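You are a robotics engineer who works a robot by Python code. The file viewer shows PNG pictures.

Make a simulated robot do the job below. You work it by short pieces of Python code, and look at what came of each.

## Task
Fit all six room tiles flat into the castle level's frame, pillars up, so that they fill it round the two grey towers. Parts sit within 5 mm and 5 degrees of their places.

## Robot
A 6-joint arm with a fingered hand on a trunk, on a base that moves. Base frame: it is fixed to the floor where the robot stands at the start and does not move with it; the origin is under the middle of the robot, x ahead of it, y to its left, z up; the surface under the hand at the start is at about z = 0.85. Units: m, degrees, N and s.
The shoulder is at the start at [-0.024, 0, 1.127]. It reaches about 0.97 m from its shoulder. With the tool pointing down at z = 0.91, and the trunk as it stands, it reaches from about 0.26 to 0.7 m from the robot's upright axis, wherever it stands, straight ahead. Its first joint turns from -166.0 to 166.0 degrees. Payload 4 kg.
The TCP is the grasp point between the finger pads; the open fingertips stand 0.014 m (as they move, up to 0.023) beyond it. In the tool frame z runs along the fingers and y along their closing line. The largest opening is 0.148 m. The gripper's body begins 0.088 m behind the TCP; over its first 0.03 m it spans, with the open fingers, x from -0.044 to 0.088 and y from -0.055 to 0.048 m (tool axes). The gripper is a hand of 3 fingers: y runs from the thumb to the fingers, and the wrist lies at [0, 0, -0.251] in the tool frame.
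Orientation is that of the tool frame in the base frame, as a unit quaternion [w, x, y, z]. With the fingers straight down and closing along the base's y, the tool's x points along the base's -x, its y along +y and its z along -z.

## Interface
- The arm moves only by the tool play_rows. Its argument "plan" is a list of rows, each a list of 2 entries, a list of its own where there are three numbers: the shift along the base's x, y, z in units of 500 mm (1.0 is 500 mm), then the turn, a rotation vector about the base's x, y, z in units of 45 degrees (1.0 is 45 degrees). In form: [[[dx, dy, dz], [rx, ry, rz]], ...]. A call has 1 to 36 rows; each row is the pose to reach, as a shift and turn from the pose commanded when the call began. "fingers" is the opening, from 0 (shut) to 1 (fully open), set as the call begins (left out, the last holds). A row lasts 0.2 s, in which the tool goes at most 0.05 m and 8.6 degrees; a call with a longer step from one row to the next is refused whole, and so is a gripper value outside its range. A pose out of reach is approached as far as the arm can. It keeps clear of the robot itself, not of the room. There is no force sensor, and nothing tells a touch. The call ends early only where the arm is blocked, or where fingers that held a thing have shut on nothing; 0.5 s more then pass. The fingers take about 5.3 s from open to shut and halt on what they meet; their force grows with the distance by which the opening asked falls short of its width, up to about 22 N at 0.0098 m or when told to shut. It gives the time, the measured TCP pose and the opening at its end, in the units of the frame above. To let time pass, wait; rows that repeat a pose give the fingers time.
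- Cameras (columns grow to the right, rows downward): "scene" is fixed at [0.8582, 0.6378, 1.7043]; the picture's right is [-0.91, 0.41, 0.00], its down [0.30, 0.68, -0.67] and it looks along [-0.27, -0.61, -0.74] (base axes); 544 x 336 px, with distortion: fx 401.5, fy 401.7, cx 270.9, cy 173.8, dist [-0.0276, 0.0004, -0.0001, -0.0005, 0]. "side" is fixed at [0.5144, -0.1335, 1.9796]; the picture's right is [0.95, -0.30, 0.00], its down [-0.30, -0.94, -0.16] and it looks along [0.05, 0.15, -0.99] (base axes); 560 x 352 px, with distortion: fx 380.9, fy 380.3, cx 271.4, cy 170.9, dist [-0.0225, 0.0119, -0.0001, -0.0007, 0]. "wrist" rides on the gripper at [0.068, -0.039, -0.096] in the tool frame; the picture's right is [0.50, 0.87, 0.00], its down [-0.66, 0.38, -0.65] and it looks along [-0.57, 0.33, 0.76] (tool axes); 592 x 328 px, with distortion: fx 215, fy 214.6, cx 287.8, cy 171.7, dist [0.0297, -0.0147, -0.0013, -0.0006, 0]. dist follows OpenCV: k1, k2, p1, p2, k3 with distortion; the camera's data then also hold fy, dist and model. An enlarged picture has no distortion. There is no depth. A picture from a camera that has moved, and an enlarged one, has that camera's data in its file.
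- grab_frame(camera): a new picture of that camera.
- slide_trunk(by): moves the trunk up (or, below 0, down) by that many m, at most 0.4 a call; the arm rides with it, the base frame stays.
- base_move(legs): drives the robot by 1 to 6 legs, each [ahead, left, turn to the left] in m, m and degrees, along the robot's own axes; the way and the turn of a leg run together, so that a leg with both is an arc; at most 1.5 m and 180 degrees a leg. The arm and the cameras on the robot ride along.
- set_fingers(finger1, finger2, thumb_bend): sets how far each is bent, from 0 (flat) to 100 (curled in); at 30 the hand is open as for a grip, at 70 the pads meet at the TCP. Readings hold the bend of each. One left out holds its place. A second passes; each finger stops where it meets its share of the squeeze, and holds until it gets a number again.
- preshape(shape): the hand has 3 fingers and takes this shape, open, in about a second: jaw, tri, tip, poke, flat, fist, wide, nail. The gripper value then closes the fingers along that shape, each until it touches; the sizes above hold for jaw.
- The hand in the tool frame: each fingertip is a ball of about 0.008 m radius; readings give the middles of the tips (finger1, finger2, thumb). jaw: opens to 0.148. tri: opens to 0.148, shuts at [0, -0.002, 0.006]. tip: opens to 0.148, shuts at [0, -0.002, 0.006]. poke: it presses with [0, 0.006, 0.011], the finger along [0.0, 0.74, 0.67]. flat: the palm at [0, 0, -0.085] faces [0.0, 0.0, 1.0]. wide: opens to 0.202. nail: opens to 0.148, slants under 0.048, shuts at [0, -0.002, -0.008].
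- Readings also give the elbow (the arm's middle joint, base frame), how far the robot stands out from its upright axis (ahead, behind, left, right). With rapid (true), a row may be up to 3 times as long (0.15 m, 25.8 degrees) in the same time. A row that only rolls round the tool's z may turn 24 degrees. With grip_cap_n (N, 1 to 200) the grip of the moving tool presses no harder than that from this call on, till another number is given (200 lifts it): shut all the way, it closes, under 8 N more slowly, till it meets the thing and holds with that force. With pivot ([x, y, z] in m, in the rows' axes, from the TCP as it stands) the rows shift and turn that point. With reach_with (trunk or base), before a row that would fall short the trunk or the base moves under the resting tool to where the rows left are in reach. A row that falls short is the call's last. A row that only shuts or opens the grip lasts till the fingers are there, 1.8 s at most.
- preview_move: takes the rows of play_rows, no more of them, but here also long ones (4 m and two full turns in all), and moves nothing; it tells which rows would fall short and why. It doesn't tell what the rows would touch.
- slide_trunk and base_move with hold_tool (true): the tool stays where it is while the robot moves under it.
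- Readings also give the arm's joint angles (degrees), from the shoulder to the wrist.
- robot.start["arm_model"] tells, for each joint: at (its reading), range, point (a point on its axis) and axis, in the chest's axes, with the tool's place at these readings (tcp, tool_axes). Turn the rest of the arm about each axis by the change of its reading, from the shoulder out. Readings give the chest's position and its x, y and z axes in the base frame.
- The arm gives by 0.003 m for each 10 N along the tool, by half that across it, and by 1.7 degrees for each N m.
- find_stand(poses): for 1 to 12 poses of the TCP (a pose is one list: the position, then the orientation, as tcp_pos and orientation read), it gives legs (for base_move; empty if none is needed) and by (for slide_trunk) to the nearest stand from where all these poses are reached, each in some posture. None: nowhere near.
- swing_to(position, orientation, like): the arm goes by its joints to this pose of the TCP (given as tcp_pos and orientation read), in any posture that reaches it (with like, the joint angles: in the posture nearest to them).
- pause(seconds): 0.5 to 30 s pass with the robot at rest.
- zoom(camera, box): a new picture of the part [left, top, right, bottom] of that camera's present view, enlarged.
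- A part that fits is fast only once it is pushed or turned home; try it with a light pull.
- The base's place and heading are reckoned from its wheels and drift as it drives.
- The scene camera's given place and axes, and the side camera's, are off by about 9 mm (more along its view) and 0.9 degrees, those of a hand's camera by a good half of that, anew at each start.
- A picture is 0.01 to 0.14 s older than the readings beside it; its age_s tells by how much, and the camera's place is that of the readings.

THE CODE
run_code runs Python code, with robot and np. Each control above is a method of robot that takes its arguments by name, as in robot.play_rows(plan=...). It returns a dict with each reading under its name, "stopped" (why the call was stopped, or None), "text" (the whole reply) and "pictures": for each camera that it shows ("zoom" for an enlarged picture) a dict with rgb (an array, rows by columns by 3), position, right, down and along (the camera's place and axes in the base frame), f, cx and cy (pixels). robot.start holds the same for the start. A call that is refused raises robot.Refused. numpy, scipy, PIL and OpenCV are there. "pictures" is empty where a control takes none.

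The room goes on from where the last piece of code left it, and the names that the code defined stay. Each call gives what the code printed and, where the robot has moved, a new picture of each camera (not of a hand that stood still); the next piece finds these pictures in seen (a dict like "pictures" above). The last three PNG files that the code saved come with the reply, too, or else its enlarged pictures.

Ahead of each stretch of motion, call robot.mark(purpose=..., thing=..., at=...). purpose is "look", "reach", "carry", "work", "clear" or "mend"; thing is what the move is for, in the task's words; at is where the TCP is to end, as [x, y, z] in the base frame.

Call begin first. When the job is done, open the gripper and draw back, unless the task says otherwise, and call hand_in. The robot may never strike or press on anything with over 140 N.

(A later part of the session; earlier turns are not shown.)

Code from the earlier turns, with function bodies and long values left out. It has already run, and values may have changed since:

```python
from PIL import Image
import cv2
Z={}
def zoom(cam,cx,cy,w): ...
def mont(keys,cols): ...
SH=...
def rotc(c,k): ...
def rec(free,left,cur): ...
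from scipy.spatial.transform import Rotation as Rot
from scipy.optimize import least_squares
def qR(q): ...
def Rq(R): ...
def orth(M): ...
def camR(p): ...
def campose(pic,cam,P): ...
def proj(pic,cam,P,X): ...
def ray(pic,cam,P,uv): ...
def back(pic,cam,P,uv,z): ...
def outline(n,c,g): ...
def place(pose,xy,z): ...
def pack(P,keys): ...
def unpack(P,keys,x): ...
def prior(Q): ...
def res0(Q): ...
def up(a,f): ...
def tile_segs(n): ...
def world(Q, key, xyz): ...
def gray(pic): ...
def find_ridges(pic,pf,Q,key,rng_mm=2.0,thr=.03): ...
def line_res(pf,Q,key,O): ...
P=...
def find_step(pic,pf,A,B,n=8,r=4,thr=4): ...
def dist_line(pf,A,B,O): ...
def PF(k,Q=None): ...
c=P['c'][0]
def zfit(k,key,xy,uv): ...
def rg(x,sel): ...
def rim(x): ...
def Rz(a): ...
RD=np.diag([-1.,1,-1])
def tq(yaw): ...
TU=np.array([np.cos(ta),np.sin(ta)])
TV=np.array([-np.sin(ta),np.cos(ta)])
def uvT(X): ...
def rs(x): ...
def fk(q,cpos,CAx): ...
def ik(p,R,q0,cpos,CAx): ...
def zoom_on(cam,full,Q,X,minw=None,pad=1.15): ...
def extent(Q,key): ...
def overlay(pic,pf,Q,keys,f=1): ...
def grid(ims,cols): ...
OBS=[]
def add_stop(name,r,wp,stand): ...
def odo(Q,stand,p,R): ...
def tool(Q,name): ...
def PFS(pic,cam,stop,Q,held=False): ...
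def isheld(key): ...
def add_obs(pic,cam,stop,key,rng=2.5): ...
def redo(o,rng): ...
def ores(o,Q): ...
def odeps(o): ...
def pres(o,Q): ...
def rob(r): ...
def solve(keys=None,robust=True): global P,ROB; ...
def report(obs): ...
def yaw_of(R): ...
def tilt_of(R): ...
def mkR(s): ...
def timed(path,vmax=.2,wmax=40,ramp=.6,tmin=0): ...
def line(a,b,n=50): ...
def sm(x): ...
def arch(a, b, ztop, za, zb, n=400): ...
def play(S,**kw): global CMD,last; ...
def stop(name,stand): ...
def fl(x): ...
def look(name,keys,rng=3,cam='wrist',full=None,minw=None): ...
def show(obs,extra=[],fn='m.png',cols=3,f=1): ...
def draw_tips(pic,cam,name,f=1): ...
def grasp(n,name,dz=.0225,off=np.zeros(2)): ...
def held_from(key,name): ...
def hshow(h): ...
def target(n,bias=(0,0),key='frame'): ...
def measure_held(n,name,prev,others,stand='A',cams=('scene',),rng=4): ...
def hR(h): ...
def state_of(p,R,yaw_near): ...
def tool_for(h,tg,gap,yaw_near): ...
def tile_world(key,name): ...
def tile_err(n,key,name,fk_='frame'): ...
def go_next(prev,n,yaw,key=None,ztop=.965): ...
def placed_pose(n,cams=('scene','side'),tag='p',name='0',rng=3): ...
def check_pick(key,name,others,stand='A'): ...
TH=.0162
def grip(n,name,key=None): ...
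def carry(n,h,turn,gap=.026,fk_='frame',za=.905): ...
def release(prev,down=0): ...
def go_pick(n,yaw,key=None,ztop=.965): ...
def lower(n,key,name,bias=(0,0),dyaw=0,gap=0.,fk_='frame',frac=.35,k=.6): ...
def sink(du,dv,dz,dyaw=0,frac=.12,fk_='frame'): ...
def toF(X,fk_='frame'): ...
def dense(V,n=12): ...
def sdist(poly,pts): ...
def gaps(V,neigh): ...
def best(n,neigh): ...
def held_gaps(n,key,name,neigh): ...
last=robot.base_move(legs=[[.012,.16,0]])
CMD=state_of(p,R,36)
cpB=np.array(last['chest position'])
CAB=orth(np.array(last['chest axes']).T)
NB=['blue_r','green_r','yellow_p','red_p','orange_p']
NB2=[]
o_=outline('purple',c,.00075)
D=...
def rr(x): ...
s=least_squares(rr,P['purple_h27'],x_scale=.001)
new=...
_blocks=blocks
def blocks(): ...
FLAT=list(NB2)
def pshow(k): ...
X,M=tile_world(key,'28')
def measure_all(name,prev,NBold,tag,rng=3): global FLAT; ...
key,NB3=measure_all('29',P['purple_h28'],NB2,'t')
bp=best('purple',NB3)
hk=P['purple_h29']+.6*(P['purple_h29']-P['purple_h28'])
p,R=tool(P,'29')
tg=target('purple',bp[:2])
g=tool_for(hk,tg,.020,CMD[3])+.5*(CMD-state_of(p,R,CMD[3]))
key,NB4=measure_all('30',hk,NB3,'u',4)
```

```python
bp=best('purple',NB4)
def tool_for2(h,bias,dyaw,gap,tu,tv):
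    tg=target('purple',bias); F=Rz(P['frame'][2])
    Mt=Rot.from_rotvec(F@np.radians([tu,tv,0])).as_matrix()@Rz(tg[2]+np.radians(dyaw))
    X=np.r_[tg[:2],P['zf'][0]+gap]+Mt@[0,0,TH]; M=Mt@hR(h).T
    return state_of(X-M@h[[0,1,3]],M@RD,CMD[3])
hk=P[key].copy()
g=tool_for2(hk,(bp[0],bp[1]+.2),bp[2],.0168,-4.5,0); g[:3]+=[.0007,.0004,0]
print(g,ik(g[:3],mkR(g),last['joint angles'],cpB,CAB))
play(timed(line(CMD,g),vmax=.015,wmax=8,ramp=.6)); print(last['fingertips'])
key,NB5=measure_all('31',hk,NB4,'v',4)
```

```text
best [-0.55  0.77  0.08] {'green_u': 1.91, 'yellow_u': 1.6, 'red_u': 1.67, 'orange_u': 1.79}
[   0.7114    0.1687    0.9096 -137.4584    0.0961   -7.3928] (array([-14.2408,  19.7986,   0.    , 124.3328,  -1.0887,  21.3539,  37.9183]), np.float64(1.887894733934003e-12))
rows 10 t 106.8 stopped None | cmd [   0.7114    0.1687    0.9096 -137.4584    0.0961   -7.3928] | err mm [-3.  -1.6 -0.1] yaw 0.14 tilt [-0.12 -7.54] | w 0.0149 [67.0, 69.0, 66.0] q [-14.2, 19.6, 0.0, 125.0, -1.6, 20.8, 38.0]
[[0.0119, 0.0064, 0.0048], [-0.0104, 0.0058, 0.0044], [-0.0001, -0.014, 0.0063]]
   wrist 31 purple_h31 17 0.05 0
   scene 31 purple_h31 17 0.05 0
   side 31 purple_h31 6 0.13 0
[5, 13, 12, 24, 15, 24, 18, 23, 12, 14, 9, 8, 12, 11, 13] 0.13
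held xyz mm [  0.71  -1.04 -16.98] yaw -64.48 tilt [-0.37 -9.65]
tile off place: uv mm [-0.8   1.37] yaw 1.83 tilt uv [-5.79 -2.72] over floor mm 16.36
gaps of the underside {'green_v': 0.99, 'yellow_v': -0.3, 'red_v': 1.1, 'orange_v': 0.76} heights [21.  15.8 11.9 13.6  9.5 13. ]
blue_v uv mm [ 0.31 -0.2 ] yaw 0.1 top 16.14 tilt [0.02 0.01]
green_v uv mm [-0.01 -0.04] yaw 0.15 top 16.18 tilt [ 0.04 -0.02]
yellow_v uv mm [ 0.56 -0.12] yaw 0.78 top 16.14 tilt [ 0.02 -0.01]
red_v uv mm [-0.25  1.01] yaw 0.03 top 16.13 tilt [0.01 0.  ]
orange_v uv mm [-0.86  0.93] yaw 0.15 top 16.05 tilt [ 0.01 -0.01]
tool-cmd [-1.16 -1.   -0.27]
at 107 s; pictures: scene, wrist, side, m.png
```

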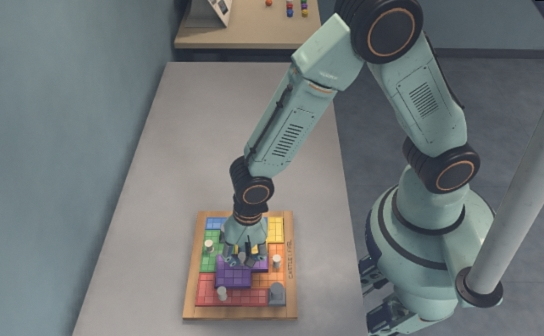

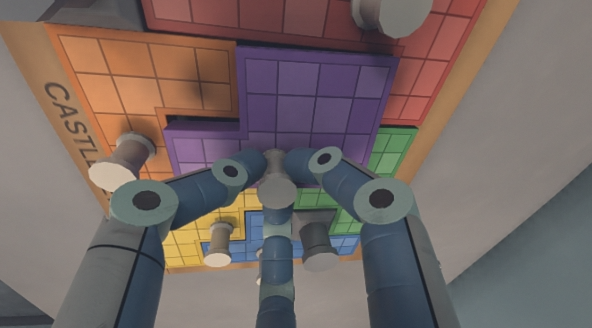

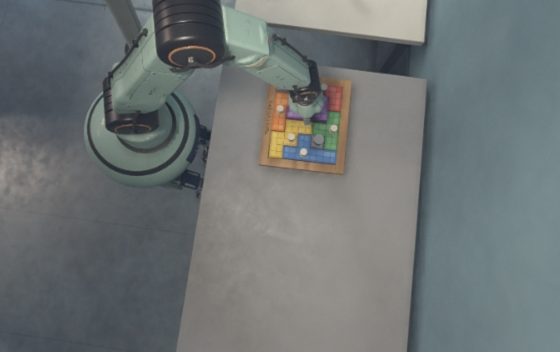

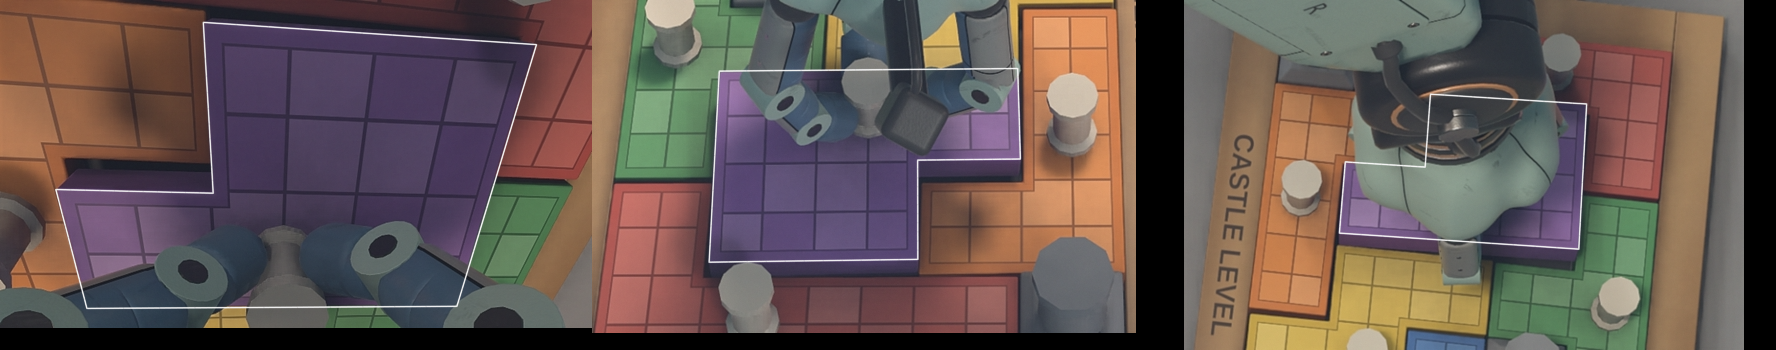

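```python
hk=P[key].copy(); p,R=tool(P,'31')
g=tool_for2(hk,(bp[0],bp[1]+.1),bp[2],.016,-2.8,-.7)+.8*(CMD-state_of(p,R,CMD[3]))
play(timed(line(CMD,g),vmax=.01,wmax=6,ramp=.4)); print(last['fingertips'])
key,NB6=measure_all('32',hk,NB5,'w',3)
```

```text
rows 6 t 108.5 stopped None | cmd [   0.7114    0.1677    0.9092 -139.4306    3.3526   -6.9772] | err mm [-2.9 -0.5 -0.2] yaw 0.01 tilt [ 2.98 -7.07] | w 0.0156 [68.0, 68.0, 66.0] q [-12.3, 20.0, 0.0, 124.1, 7.6, 22.5, 30.0]
[[0.0123, 0.005, 0.0051], [-0.0104, 0.0068, 0.0039], [0.0003, -0.0133, 0.0051]]
   wrist 32 purple_h32 17 0.04 0
   scene 32 purple_h32 19 0.05 0
   side 32 purple_h32 5 0.17 0
[5, 13, 14, 24, 15, 24, 18, 23, 12, 14, 9, 8, 13, 13, 12] 0.17
held xyz mm [  1.08  -0.83 -17.01] yaw -66.72 tilt [-5.19 -6.91]
tile off place: uv mm [-1.26  1.99] yaw -1.95 tilt uv [1.6  2.45] over floor mm 15.91
gaps of the underside {'green_w': 2.08, 'yellow_w': 2.57, 'red_w': -0.57, 'orange_w': -1.91} heights [12.8 18.  19.  17.3 18.3 14.9]
blue_w uv mm [ 0.31 -0.2 ] yaw 0.1 top 16.15 tilt [ 0.02 -0.  ]
green_w uv mm [-0.01 -0.03] yaw 0.15 top 16.17 tilt [ 0.04 -0.01]
yellow_w uv mm [ 0.55 -0.12] yaw 0.77 top 16.13 tilt [ 0.02 -0.02]
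red_w uv mm [-0.25  1.01] yaw 0.04 top 16.13 tilt [ 0.   -0.02]
orange_w uv mm [-0.84  0.94] yaw 0.16 top 16.06 tilt [ 0.   -0.01]
tool-cmd [-1.12  0.15 -0.21]
at 108 s; pictures: scene, wrist, side, m.png
```

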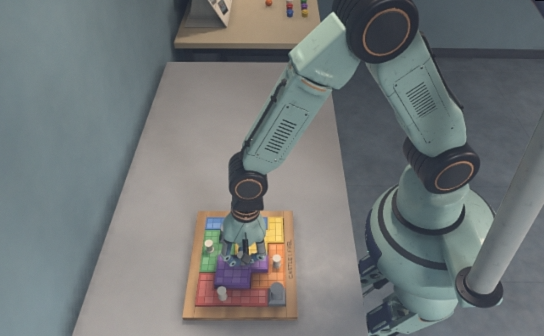

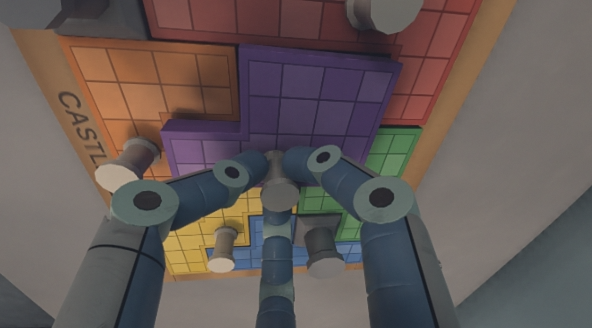

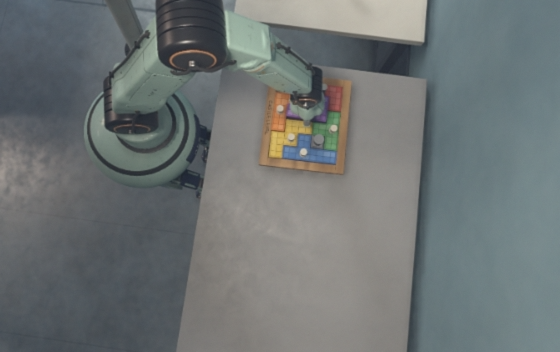

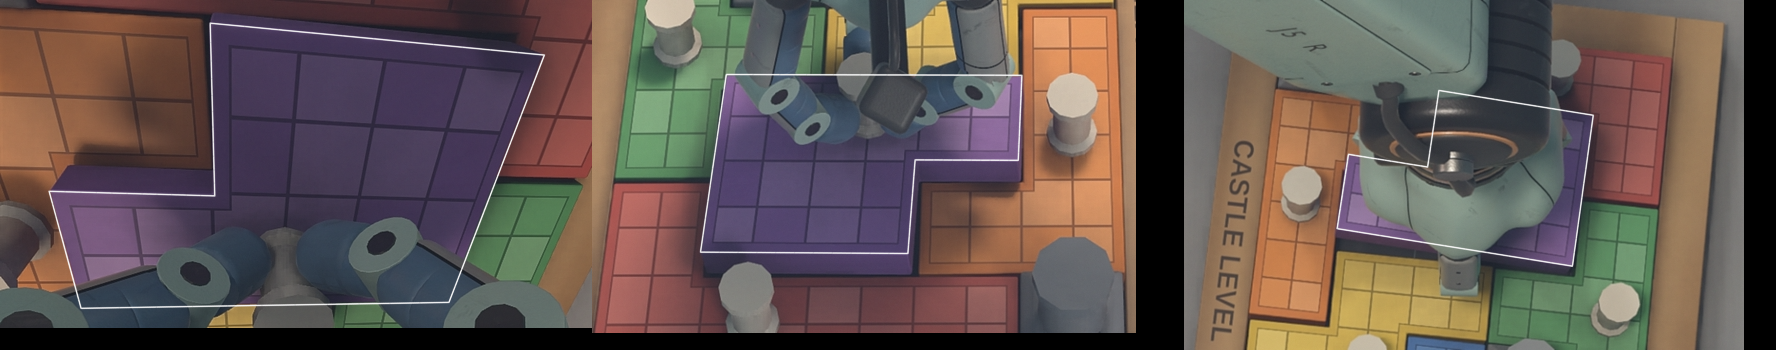

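```python
def centre(key,name,bp,dz=0,gain=1,frac=.5):
    X,M=tile_world(key,name); tg=target('purple',bp[:2]); B=X+M@[0,0,-TH]
    dy=gain*(np.degrees(tg[2])+bp[2]-state_of(X,M@RD,np.degrees(tg[2]))[3]); p,R=tool(P,name); Q=Rz(np.radians(dy))
    d=Q@(p-B)-(p-B)+np.r_[gain*(tg[:2]-B[:2]),-dz]
    g=state_of(CMD[:3]+d,Q@mkR(CMD),CMD[3]); print('shift',(d*1000).round(2),'yaw',round(dy,2))
    t=np.linspace(0,1,200); path=CMD+(g-CMD)*np.sin(np.clip(t/frac,0,1)*np.pi/2)[:,None]; path[:,2]=CMD[2]+(g[2]-CMD[2])*t
    play(timed(path,vmax=.01,wmax=5,ramp=.4))
centre(key,'32',bp,dz=.0005,frac=1)
key,NB7=measure_all('33',P[key],NB6,'x',3); print(last['fingertips'])
```

```text
shift [ 0.66 -2.11 -0.5 ] yaw 2.03
rows 5 t 110.0 stopped None | cmd [   0.7121    0.1656    0.9087 -137.4044    3.5972   -6.8543] | err mm [-2.4 -0.5 -1.3] yaw -0.17 tilt [ 3.56 -6.96] | w 0.0157 [67.0, 67.0, 66.0] q [-11.7, 20.3, 0.0, 123.8, 9.2, 22.7, 26.2]
   wrist 33 purple_h33 17 0.04 0
   scene 33 purple_h33 19 0.06 0
   side 33 purple_h33 4 0.12 0
[5, 13, 14, 24, 15, 24, 18, 22, 12, 14, 9, 9, 12, 12, 13] 0.13
held xyz mm [  1.38  -0.62 -17.35] yaw -68.68 tilt [-7.45 -5.54]
tile off place: uv mm [-0.1 -0.1] yaw -1.9 tilt uv [3.95 4.09] over floor mm 14.53
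gaps of the underside {'green_x': 0.89, 'yellow_x': 1.25, 'red_x': 0.61, 'orange_x': -0.27} heights [ 9.  17.7 20.3 17.3 20.  14.2]
blue_x uv mm [ 0.31 -0.2 ] yaw 0.1 top 16.14 tilt [0.03 0.01]
green_x uv mm [-0.01 -0.07] yaw 0.18 top 16.17 tilt [ 0.05 -0.01]
yellow_x uv mm [ 0.56 -0.12] yaw 0.77 top 16.13 tilt [ 0.02 -0.03]
red_x uv mm [-0.24  1.  ] yaw 0.03 top 16.13 tilt [ 0.01 -0.  ]
orange_x uv mm [-0.85  0.94] yaw 0.16 top 16.06 tilt [ 0.01 -0.01]
tool-cmd [-1.52  0.09 -0.73]
[[0.0115, 0.0071, 0.0044], [-0.0116, 0.006, 0.0049], [0.0003, -0.0133, 0.0051]]
at 110 s; pictures: scene, wrist, side, m.png
```

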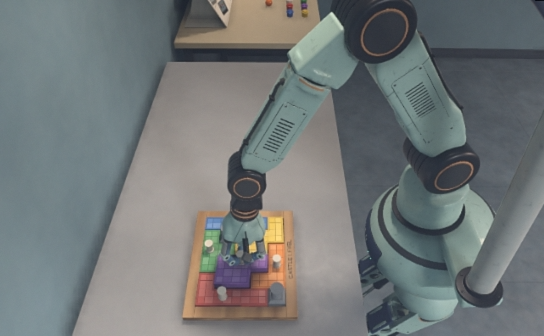

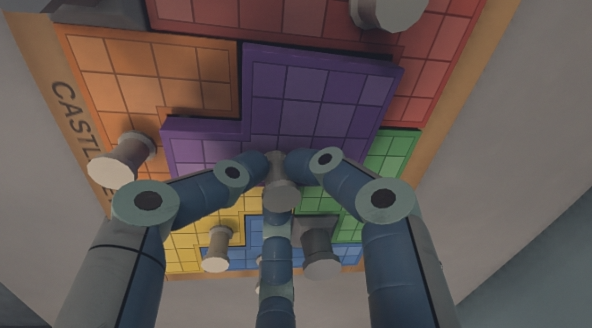

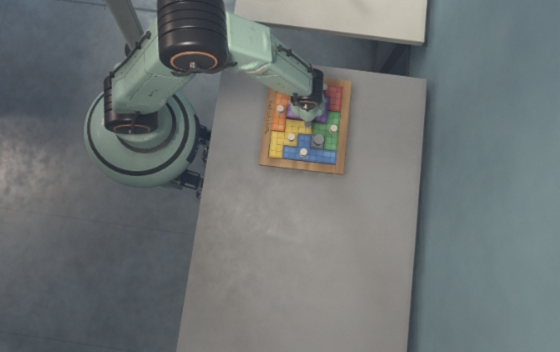

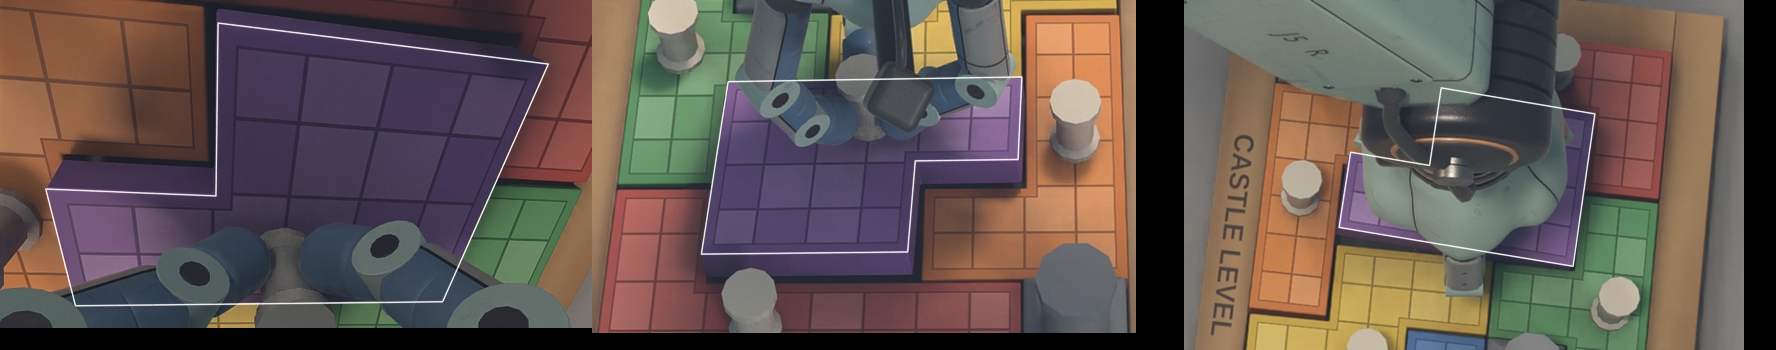

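```python
def nudge(du,dv,dz,dyaw,vmax=.006,frac=1):
    Q=Rz(np.radians(dyaw)); g=state_of(CMD[:3]+Rz(P['frame'][2])@np.r_[du,dv,-dz]/1000,Q@mkR(CMD),CMD[3])
    t=np.linspace(0,1,200); path=CMD+(g-CMD)*np.clip(t/frac,0,1)[:,None]; path[:,2]=CMD[2]+(g[2]-CMD[2])*t
    play(timed(path,vmax=vmax,wmax=4,ramp=.4))
def under(key,name):
    X,M=tile_world(key,name); o_=outline('purple',P['c'][0],.0005); print('under',toF(X+np.c_[o_,np.full(6,-TH)]@M.T).round(1).tolist())
nudge(.9,0,0,2.0)
key,NB8=measure_all('34',P[key],NB7,'y',3); print(last['fingertips']); under(key,'34')
for k in NB8[1:]: print(k,toF(world(P,k,outline(k.split('_')[0],P['c'][0],.0005))).round(1).tolist())
```

```text
rows 5 t 111.5 stopped None | cmd [   0.7129    0.1652    0.9087 -135.4044    3.8342   -6.7246] | err mm [-2.8 -0.6 -1. ] yaw -0.2 tilt [ 3.63 -6.79] | w 0.0149 [67.0, 67.0, 66.0] q [-11.5, 20.6, 0.0, 123.2, 9.5, 23.4, 23.8]
   wrist 34 purple_h34 17 0.03 0
   scene 34 purple_h34 19 0.04 0
   side 34 purple_h34 3 0.18 0
[5, 14, 14, 24, 15, 24, 18, 23, 12, 14, 9, 14, 8, 13, 13] 0.18
held xyz mm [  1.75  -0.93 -17.56] yaw -69.76 tilt [-10.18  -5.83]
tile off place: uv mm [ 1.65 -0.11] yaw -0.75 tilt uv [4.45 6.93] over floor mm 14.49
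gaps of the underside {'green_y': 1.73, 'yellow_y': 1.89, 'red_y': 0.99, 'orange_y': 0.92} heights [ 6.  20.4 23.3 18.5 21.5 11.9]
blue_y uv mm [ 0.31 -0.21] yaw 0.12 top 16.15 tilt [0.01 0.  ]
green_y uv mm [-0.01 -0.07] yaw 0.17 top 16.17 tilt [ 0.04 -0.02]
yellow_y uv mm [ 0.56 -0.13] yaw 0.76 top 16.16 tilt [ 0.03 -0.02]
red_y uv mm [-0.21  0.99] yaw 0.04 top 16.12 tilt [ 0.01 -0.  ]
orange_y uv mm [-0.84  0.94] yaw 0.16 top 16.05 tilt [ 0.   -0.01]
tool-cmd [-0.26 -0.25 -0.5 ]
[[0.0115, 0.0071, 0.0044], [-0.0113, 0.0071, 0.0061], [0.0003, -0.0133, 0.0051]]
under [[158.6, 121.3], [40.3, 122.3], [41.0, 161.3], [80.8, 160.9], [81.5, 200.9], [160.0, 200.2]]
green_y [[199.5, 159.7], [199.9, 40.5], [160.9, 40.4], [160.7, 80.5], [120.7, 80.3], [120.6, 119.4], [160.6, 119.5], [160.5, 159.6]]
yellow_y [[80.4, 40.7], [40.4, 40.1], [40.9, 0.1], [1.9, -0.4], [0.8, 78.7], [40.9, 79.2], [40.3, 119.2], [119.4, 120.3], [119.9, 81.2], [79.9, 80.7]]
red_y [[199.5, 240.8], [199.5, 161.7], [160.5, 161.7], [160.5, 201.7], [40.3, 201.6], [40.3, 240.7]]
orange_y [[38.9, 81.6], [-0.2, 81.5], [-0.5, 200.6], [78.6, 200.8], [78.7, 161.8], [38.6, 161.7]]
at 111 s; pictures: scene, wrist, side, m.png
```

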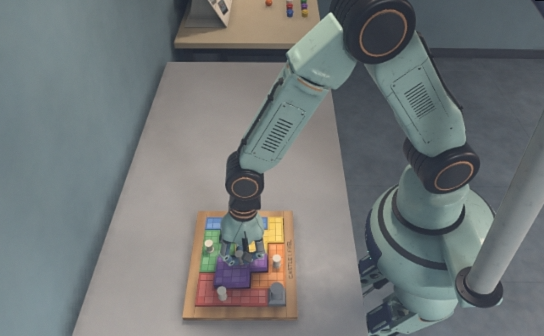

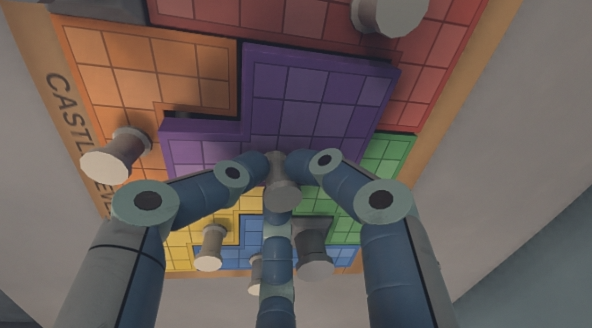

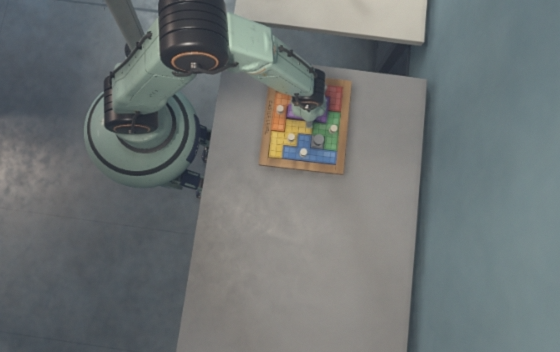

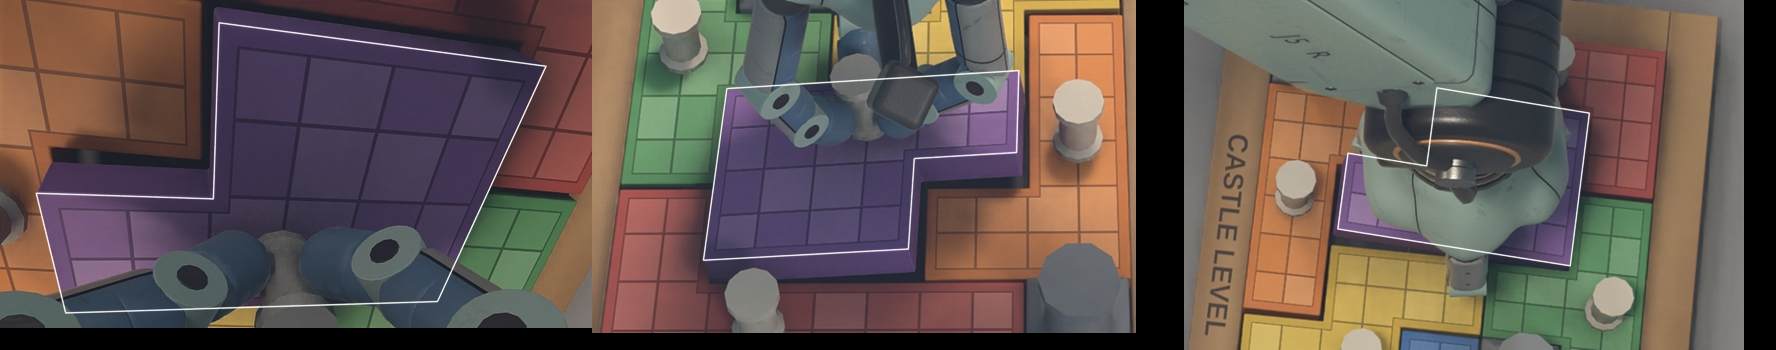

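```python
nudge(-.9,-.3,6.5,.7,vmax=.008,frac=.6)
key,NB9=measure_all('35',P[key],NB8,'z',3); print(last['fingertips']); under(key,'35')
```

```text
rows 7 t 113.4 stopped None | cmd [   0.712     0.1653    0.9022 -134.7044    3.9161   -6.6773] | err mm [-2.8 -1.1 -0.8] yaw 0.33 tilt [ 3.81 -6.7 ] | w 0.0149 [68.0, 67.0, 66.0] q [-11.4, 21.3, 0.0, 123.5, 10.1, 22.5, 22.0]
   wrist 35 purple_h35 17 0.03 0
   scene 35 purple_h35 20 0.05 0
   side 35 purple_h35 4 0.22 0
[5, 13, 14, 24, 15, 24, 18, 22, 12, 13, 8, 13, 8, 10, 13] 0.22
held xyz mm [  1.52  -0.35 -17.33] yaw -70.06 tilt [-7.45 -5.45]
tile off place: uv mm [ 0.65 -0.94] yaw -0.2 tilt uv [3.73 4.35] over floor mm 8.49
gaps of the underside {'green_z': 1.73, 'yellow_z': 1.04, 'red_z': 1.71, 'orange_z': 1.77} heights [ 2.8 11.8 14.3 11.3 13.9  7.9]
blue_z uv mm [ 0.31 -0.2 ] yaw 0.11 top 16.15 tilt [ 0.   -0.01]
green_z uv mm [-0.01 -0.07] yaw 0.18 top 16.17 tilt [ 0.04 -0.01]
yellow_z uv mm [ 0.55 -0.15] yaw 0.73 top 16.15 tilt [ 0.03 -0.02]
red_z uv mm [-0.21  1.01] yaw 0.03 top 16.14 tilt [0.02 0.01]
orange_z uv mm [-0.84  0.93] yaw 0.15 top 16.04 tilt [ 0.   -0.01]
tool-cmd [-1.09 -0.44 -0.28]
[[0.0115, 0.0071, 0.0044], [-0.0115, 0.0072, 0.0058], [0.0003, -0.0133, 0.0051]]
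under [[158.8, 120.7], [40.0, 120.8], [40.3, 159.8], [80.2, 159.8], [80.4, 199.7], [159.3, 199.7]]
at 113 s; pictures: scene, wrist, side, m.png
```

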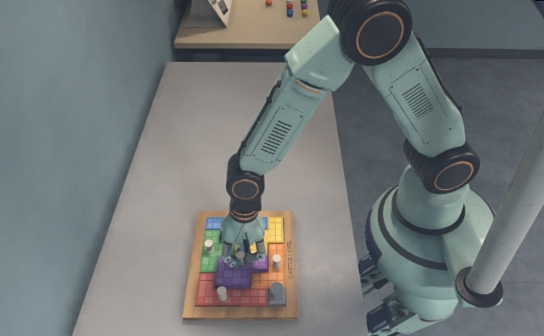

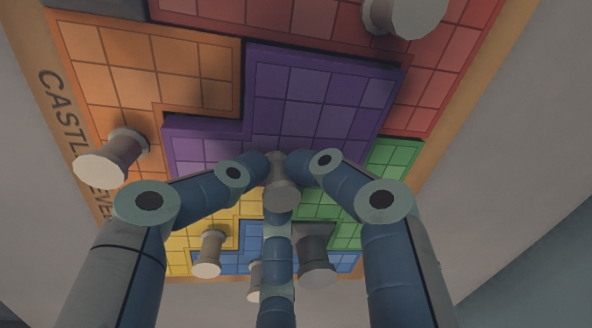

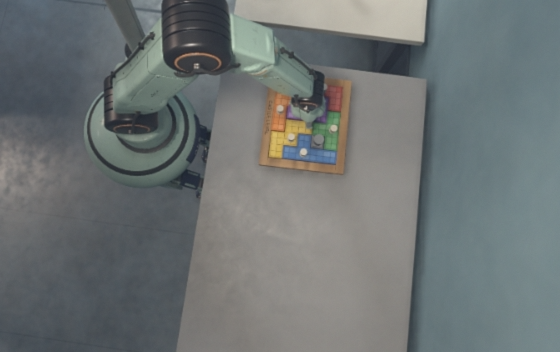

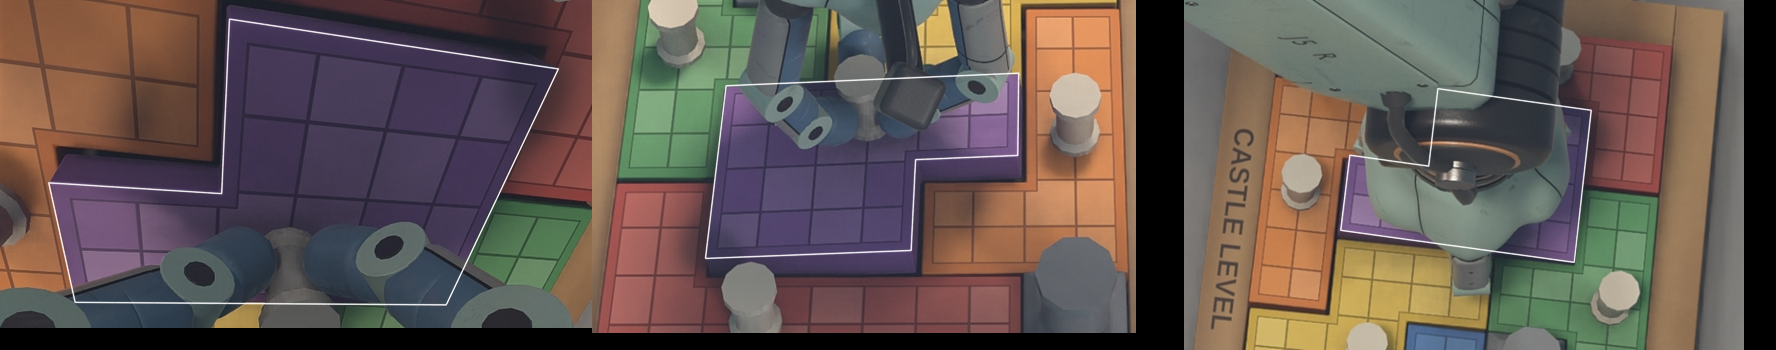

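```python
nudge(-2.0,2.1,8.7,0,vmax=.01)
key,NB10=measure_all('36',P[key]+np.r_[-.001,0,0,0,np.radians(4),np.radians(-2)],NB9,'a',4); print(last['fingertips']); under(key,'36')
```

```text
rows 7 t 115.0 stopped None | cmd [   0.711     0.1681    0.8935 -134.7044    3.9161   -6.6773] | err mm [-1.8 -0.4  1.7] yaw 0.33 tilt [ 3.81 -6.7 ] | w 0.0144 [67.0, 67.0, 66.0] q [-11.8, 22.2, 0.0, 123.8, 10.4, 21.2, 22.1]
   wrist 36 purple_h36 17 0.04 0
   scene 36 purple_h36 20 0.05 0
   side 36 purple_h36 4 0.16 0
[6, 14, 13, 24, 15, 24, 18, 22, 12, 13, 10, 12, 13, 11, 12] 0.16
held xyz mm [  1.76   0.73 -17.77] yaw -69.63 tilt [-2.63 -7.62]
tile off place: uv mm [-0.2   1.63] yaw -0.12 tilt uv [0.01 0.56] over floor mm 0.46
gaps of the underside {'green_a': 1.63, 'yellow_a': 2.75, 'red_a': 0.8, 'orange_a': 0.75} heights [-0.1  1.   1.   0.7  0.7 -0.1]
blue_a uv mm [ 0.31 -0.21] yaw 0.11 top 16.16 tilt [0. 0.]
green_a uv mm [-0.01 -0.07] yaw 0.18 top 16.16 tilt [ 0.05 -0.  ]
yellow_a uv mm [ 0.54 -0.28] yaw 0.6 top 16.14 tilt [ 0.03 -0.01]
red_a uv mm [-0.2   1.02] yaw 0.04 top 16.13 tilt [0.02 0.01]
orange_a uv mm [-0.85  0.95] yaw 0.17 top 16.06 tilt [-0.   -0.01]
tool-cmd [-0.5   0.43  0.82]
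[[0.0115, 0.0071, 0.0044], [-0.0115, 0.0072, 0.0058], [0.0003, -0.0133, 0.0051]]
under [[159.3, 122.1], [40.2, 122.4], [40.2, 161.4], [80.3, 161.4], [80.4, 201.4], [159.4, 201.2]]
at 115 s; pictures: scene, wrist, side, m.png
```

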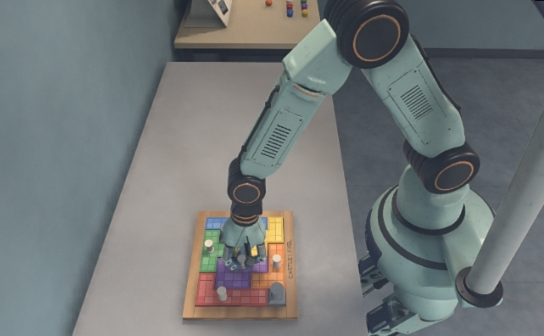

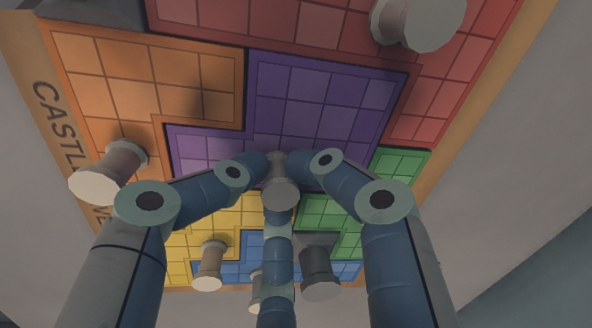

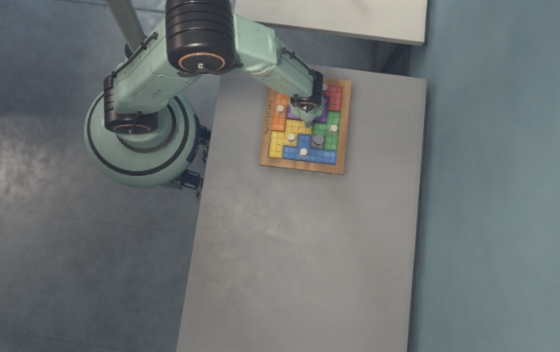

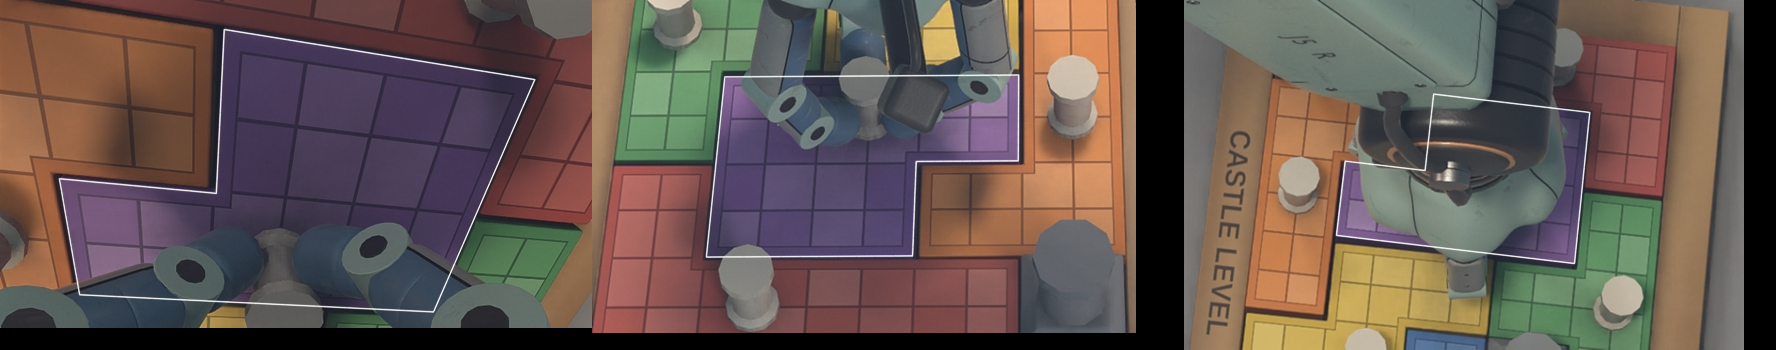

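```python
end=np.r_[.52*TU+.17*TV,1.07,CMD[3],0,0]
robot.mark(purpose='clear',thing='purple room tile',at=fl(end[:3]))
rows=[CMD+np.r_[0,0,z,0,0,0] for z in(0,0,.001,.003,.009,.02,.036,.055)]
play(rows,fingers=.27)
t=np.linspace(0,1,200); path=CMD+(end-CMD)*(1-np.cos(t*np.pi/2))[:,None]; path[:,2]=CMD[2]+(end[2]-CMD[2])*np.sin(t*np.pi/2)
play(timed(path,vmax=.15,ramp=.5,tmin=3.6),fingers=1)
new=[]
for n in SH: new+=placed_pose(n,tag='end')
Z['side','fin']=zoom('side',306,122,180); Z['scene','fin']=zoom('scene',241,265,190)
Image.fromarray(up(grid([Z['side','fin']['rgb'],Z['scene','fin']['rgb']],1),2)).save('m.png')
# has the frame moved?
for cam in('side','scene'):
    a=Z[cam,'frame']['rgb']; b=Z[cam,'fin']['rgb']
    box=(100,225,140,185) if cam=='side' else (85,215,400,425)
    A=a[box[0]:box[1],box[2]:box[3]].mean(2); B=b[box[0]:box[1],box[2]:box[3]].mean(2)
    print(cam,'frame lettering shift px',np.round(cv2.phaseCorrelate(A,B)[0],2))
```

```text
rows 8 t 117.9 stopped None | cmd [   0.711     0.1681    0.9485 -134.7044    3.9161   -6.6773] | err mm [-3.9 -0.5  0.9] yaw 0.33 tilt [ 3.81 -6.7 ] | w 0.0409 [59.0, 59.0, 59.0] q [-11.9, 14.8, 0.0, 123.2, 7.7, 29.1, 25.2]
rows 18 t 121.7 stopped None | cmd [   0.5432   -0.0647    1.07   -134.7044    0.       -0.    ] | err mm [-1.2 -1.3 -0.1] yaw 0.24 tilt [0.21 0.09] | w 0.1467 [30.0, 30.0, 31.0] q [27.3, 2.7, 0.0, 116.3, 4.2, 54.5, -9.5]
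orange placed: uv mm [-0.86  0.92] yaw 0.16 top over floor 15.95 tilt [-0.02 -0.02] [15, 18] sd z 0.1
purple placed: uv mm [-0.11  1.51] yaw -0.05 top over floor 16.24 tilt [-0.06 -0.01] [26, 26] sd z 0.12
blue placed: uv mm [ 0.26 -0.26] yaw 0.12 top over floor 16.18 tilt [0.06 0.02] [20, 24] sd z 0.12
yellow placed: uv mm [ 0.52 -0.28] yaw 0.6 top over floor 16.16 tilt [0.01 0.02] [24, 20] sd z 0.11
green placed: uv mm [-0.02 -0.06] yaw 0.19 top over floor 16.17 tilt [0.09 0.02] [17, 18] sd z 0.1
red placed: uv mm [-0.23  0.96] yaw 0.02 top over floor 16.07 tilt [-0.04  0.04] [24, 24] sd z 0.11
side frame lettering shift px [-0.87  0.13]
scene frame lettering shift px [0.57 0.5 ]
at 122 s; pictures: scene, wrist, side, m.png
```

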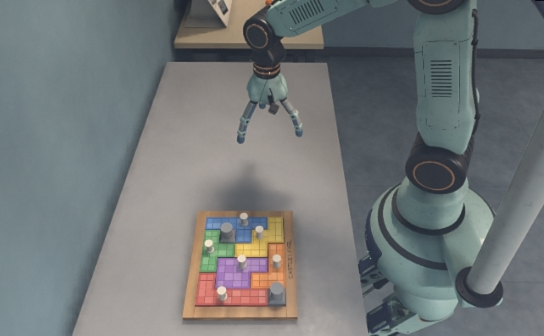

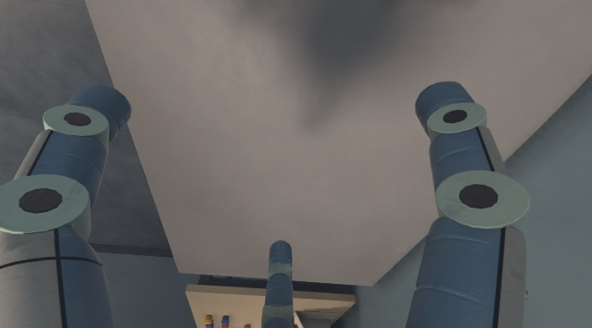

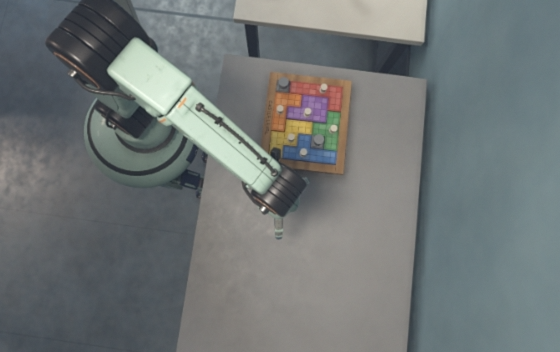

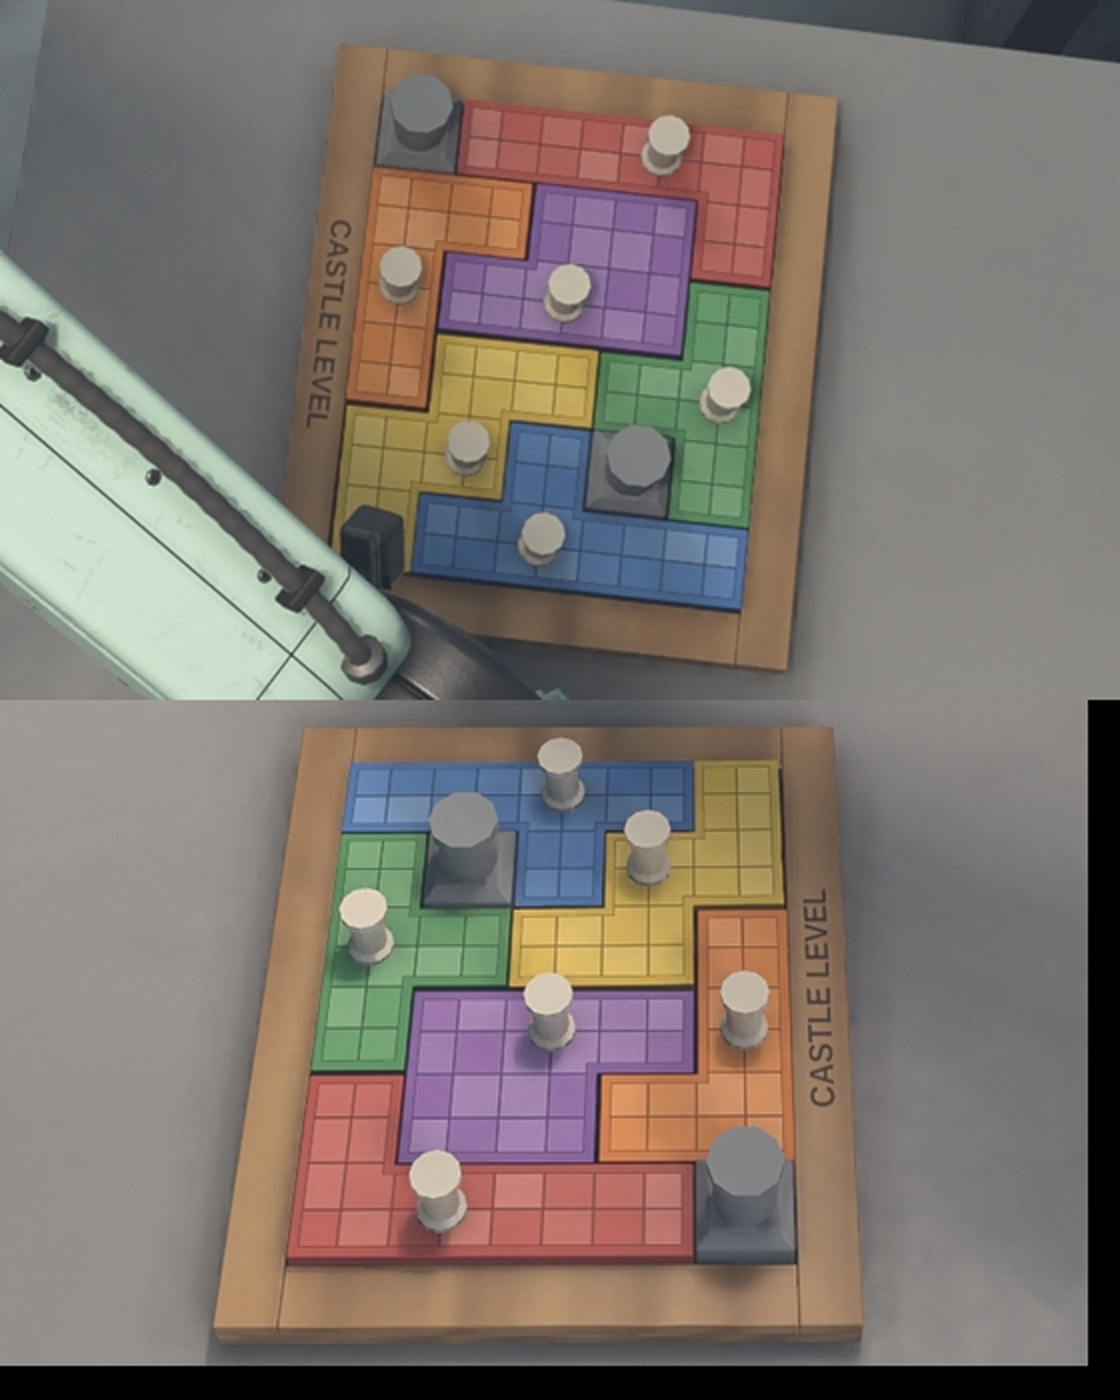

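Request:
hand_in()

```text
Handed in.
```

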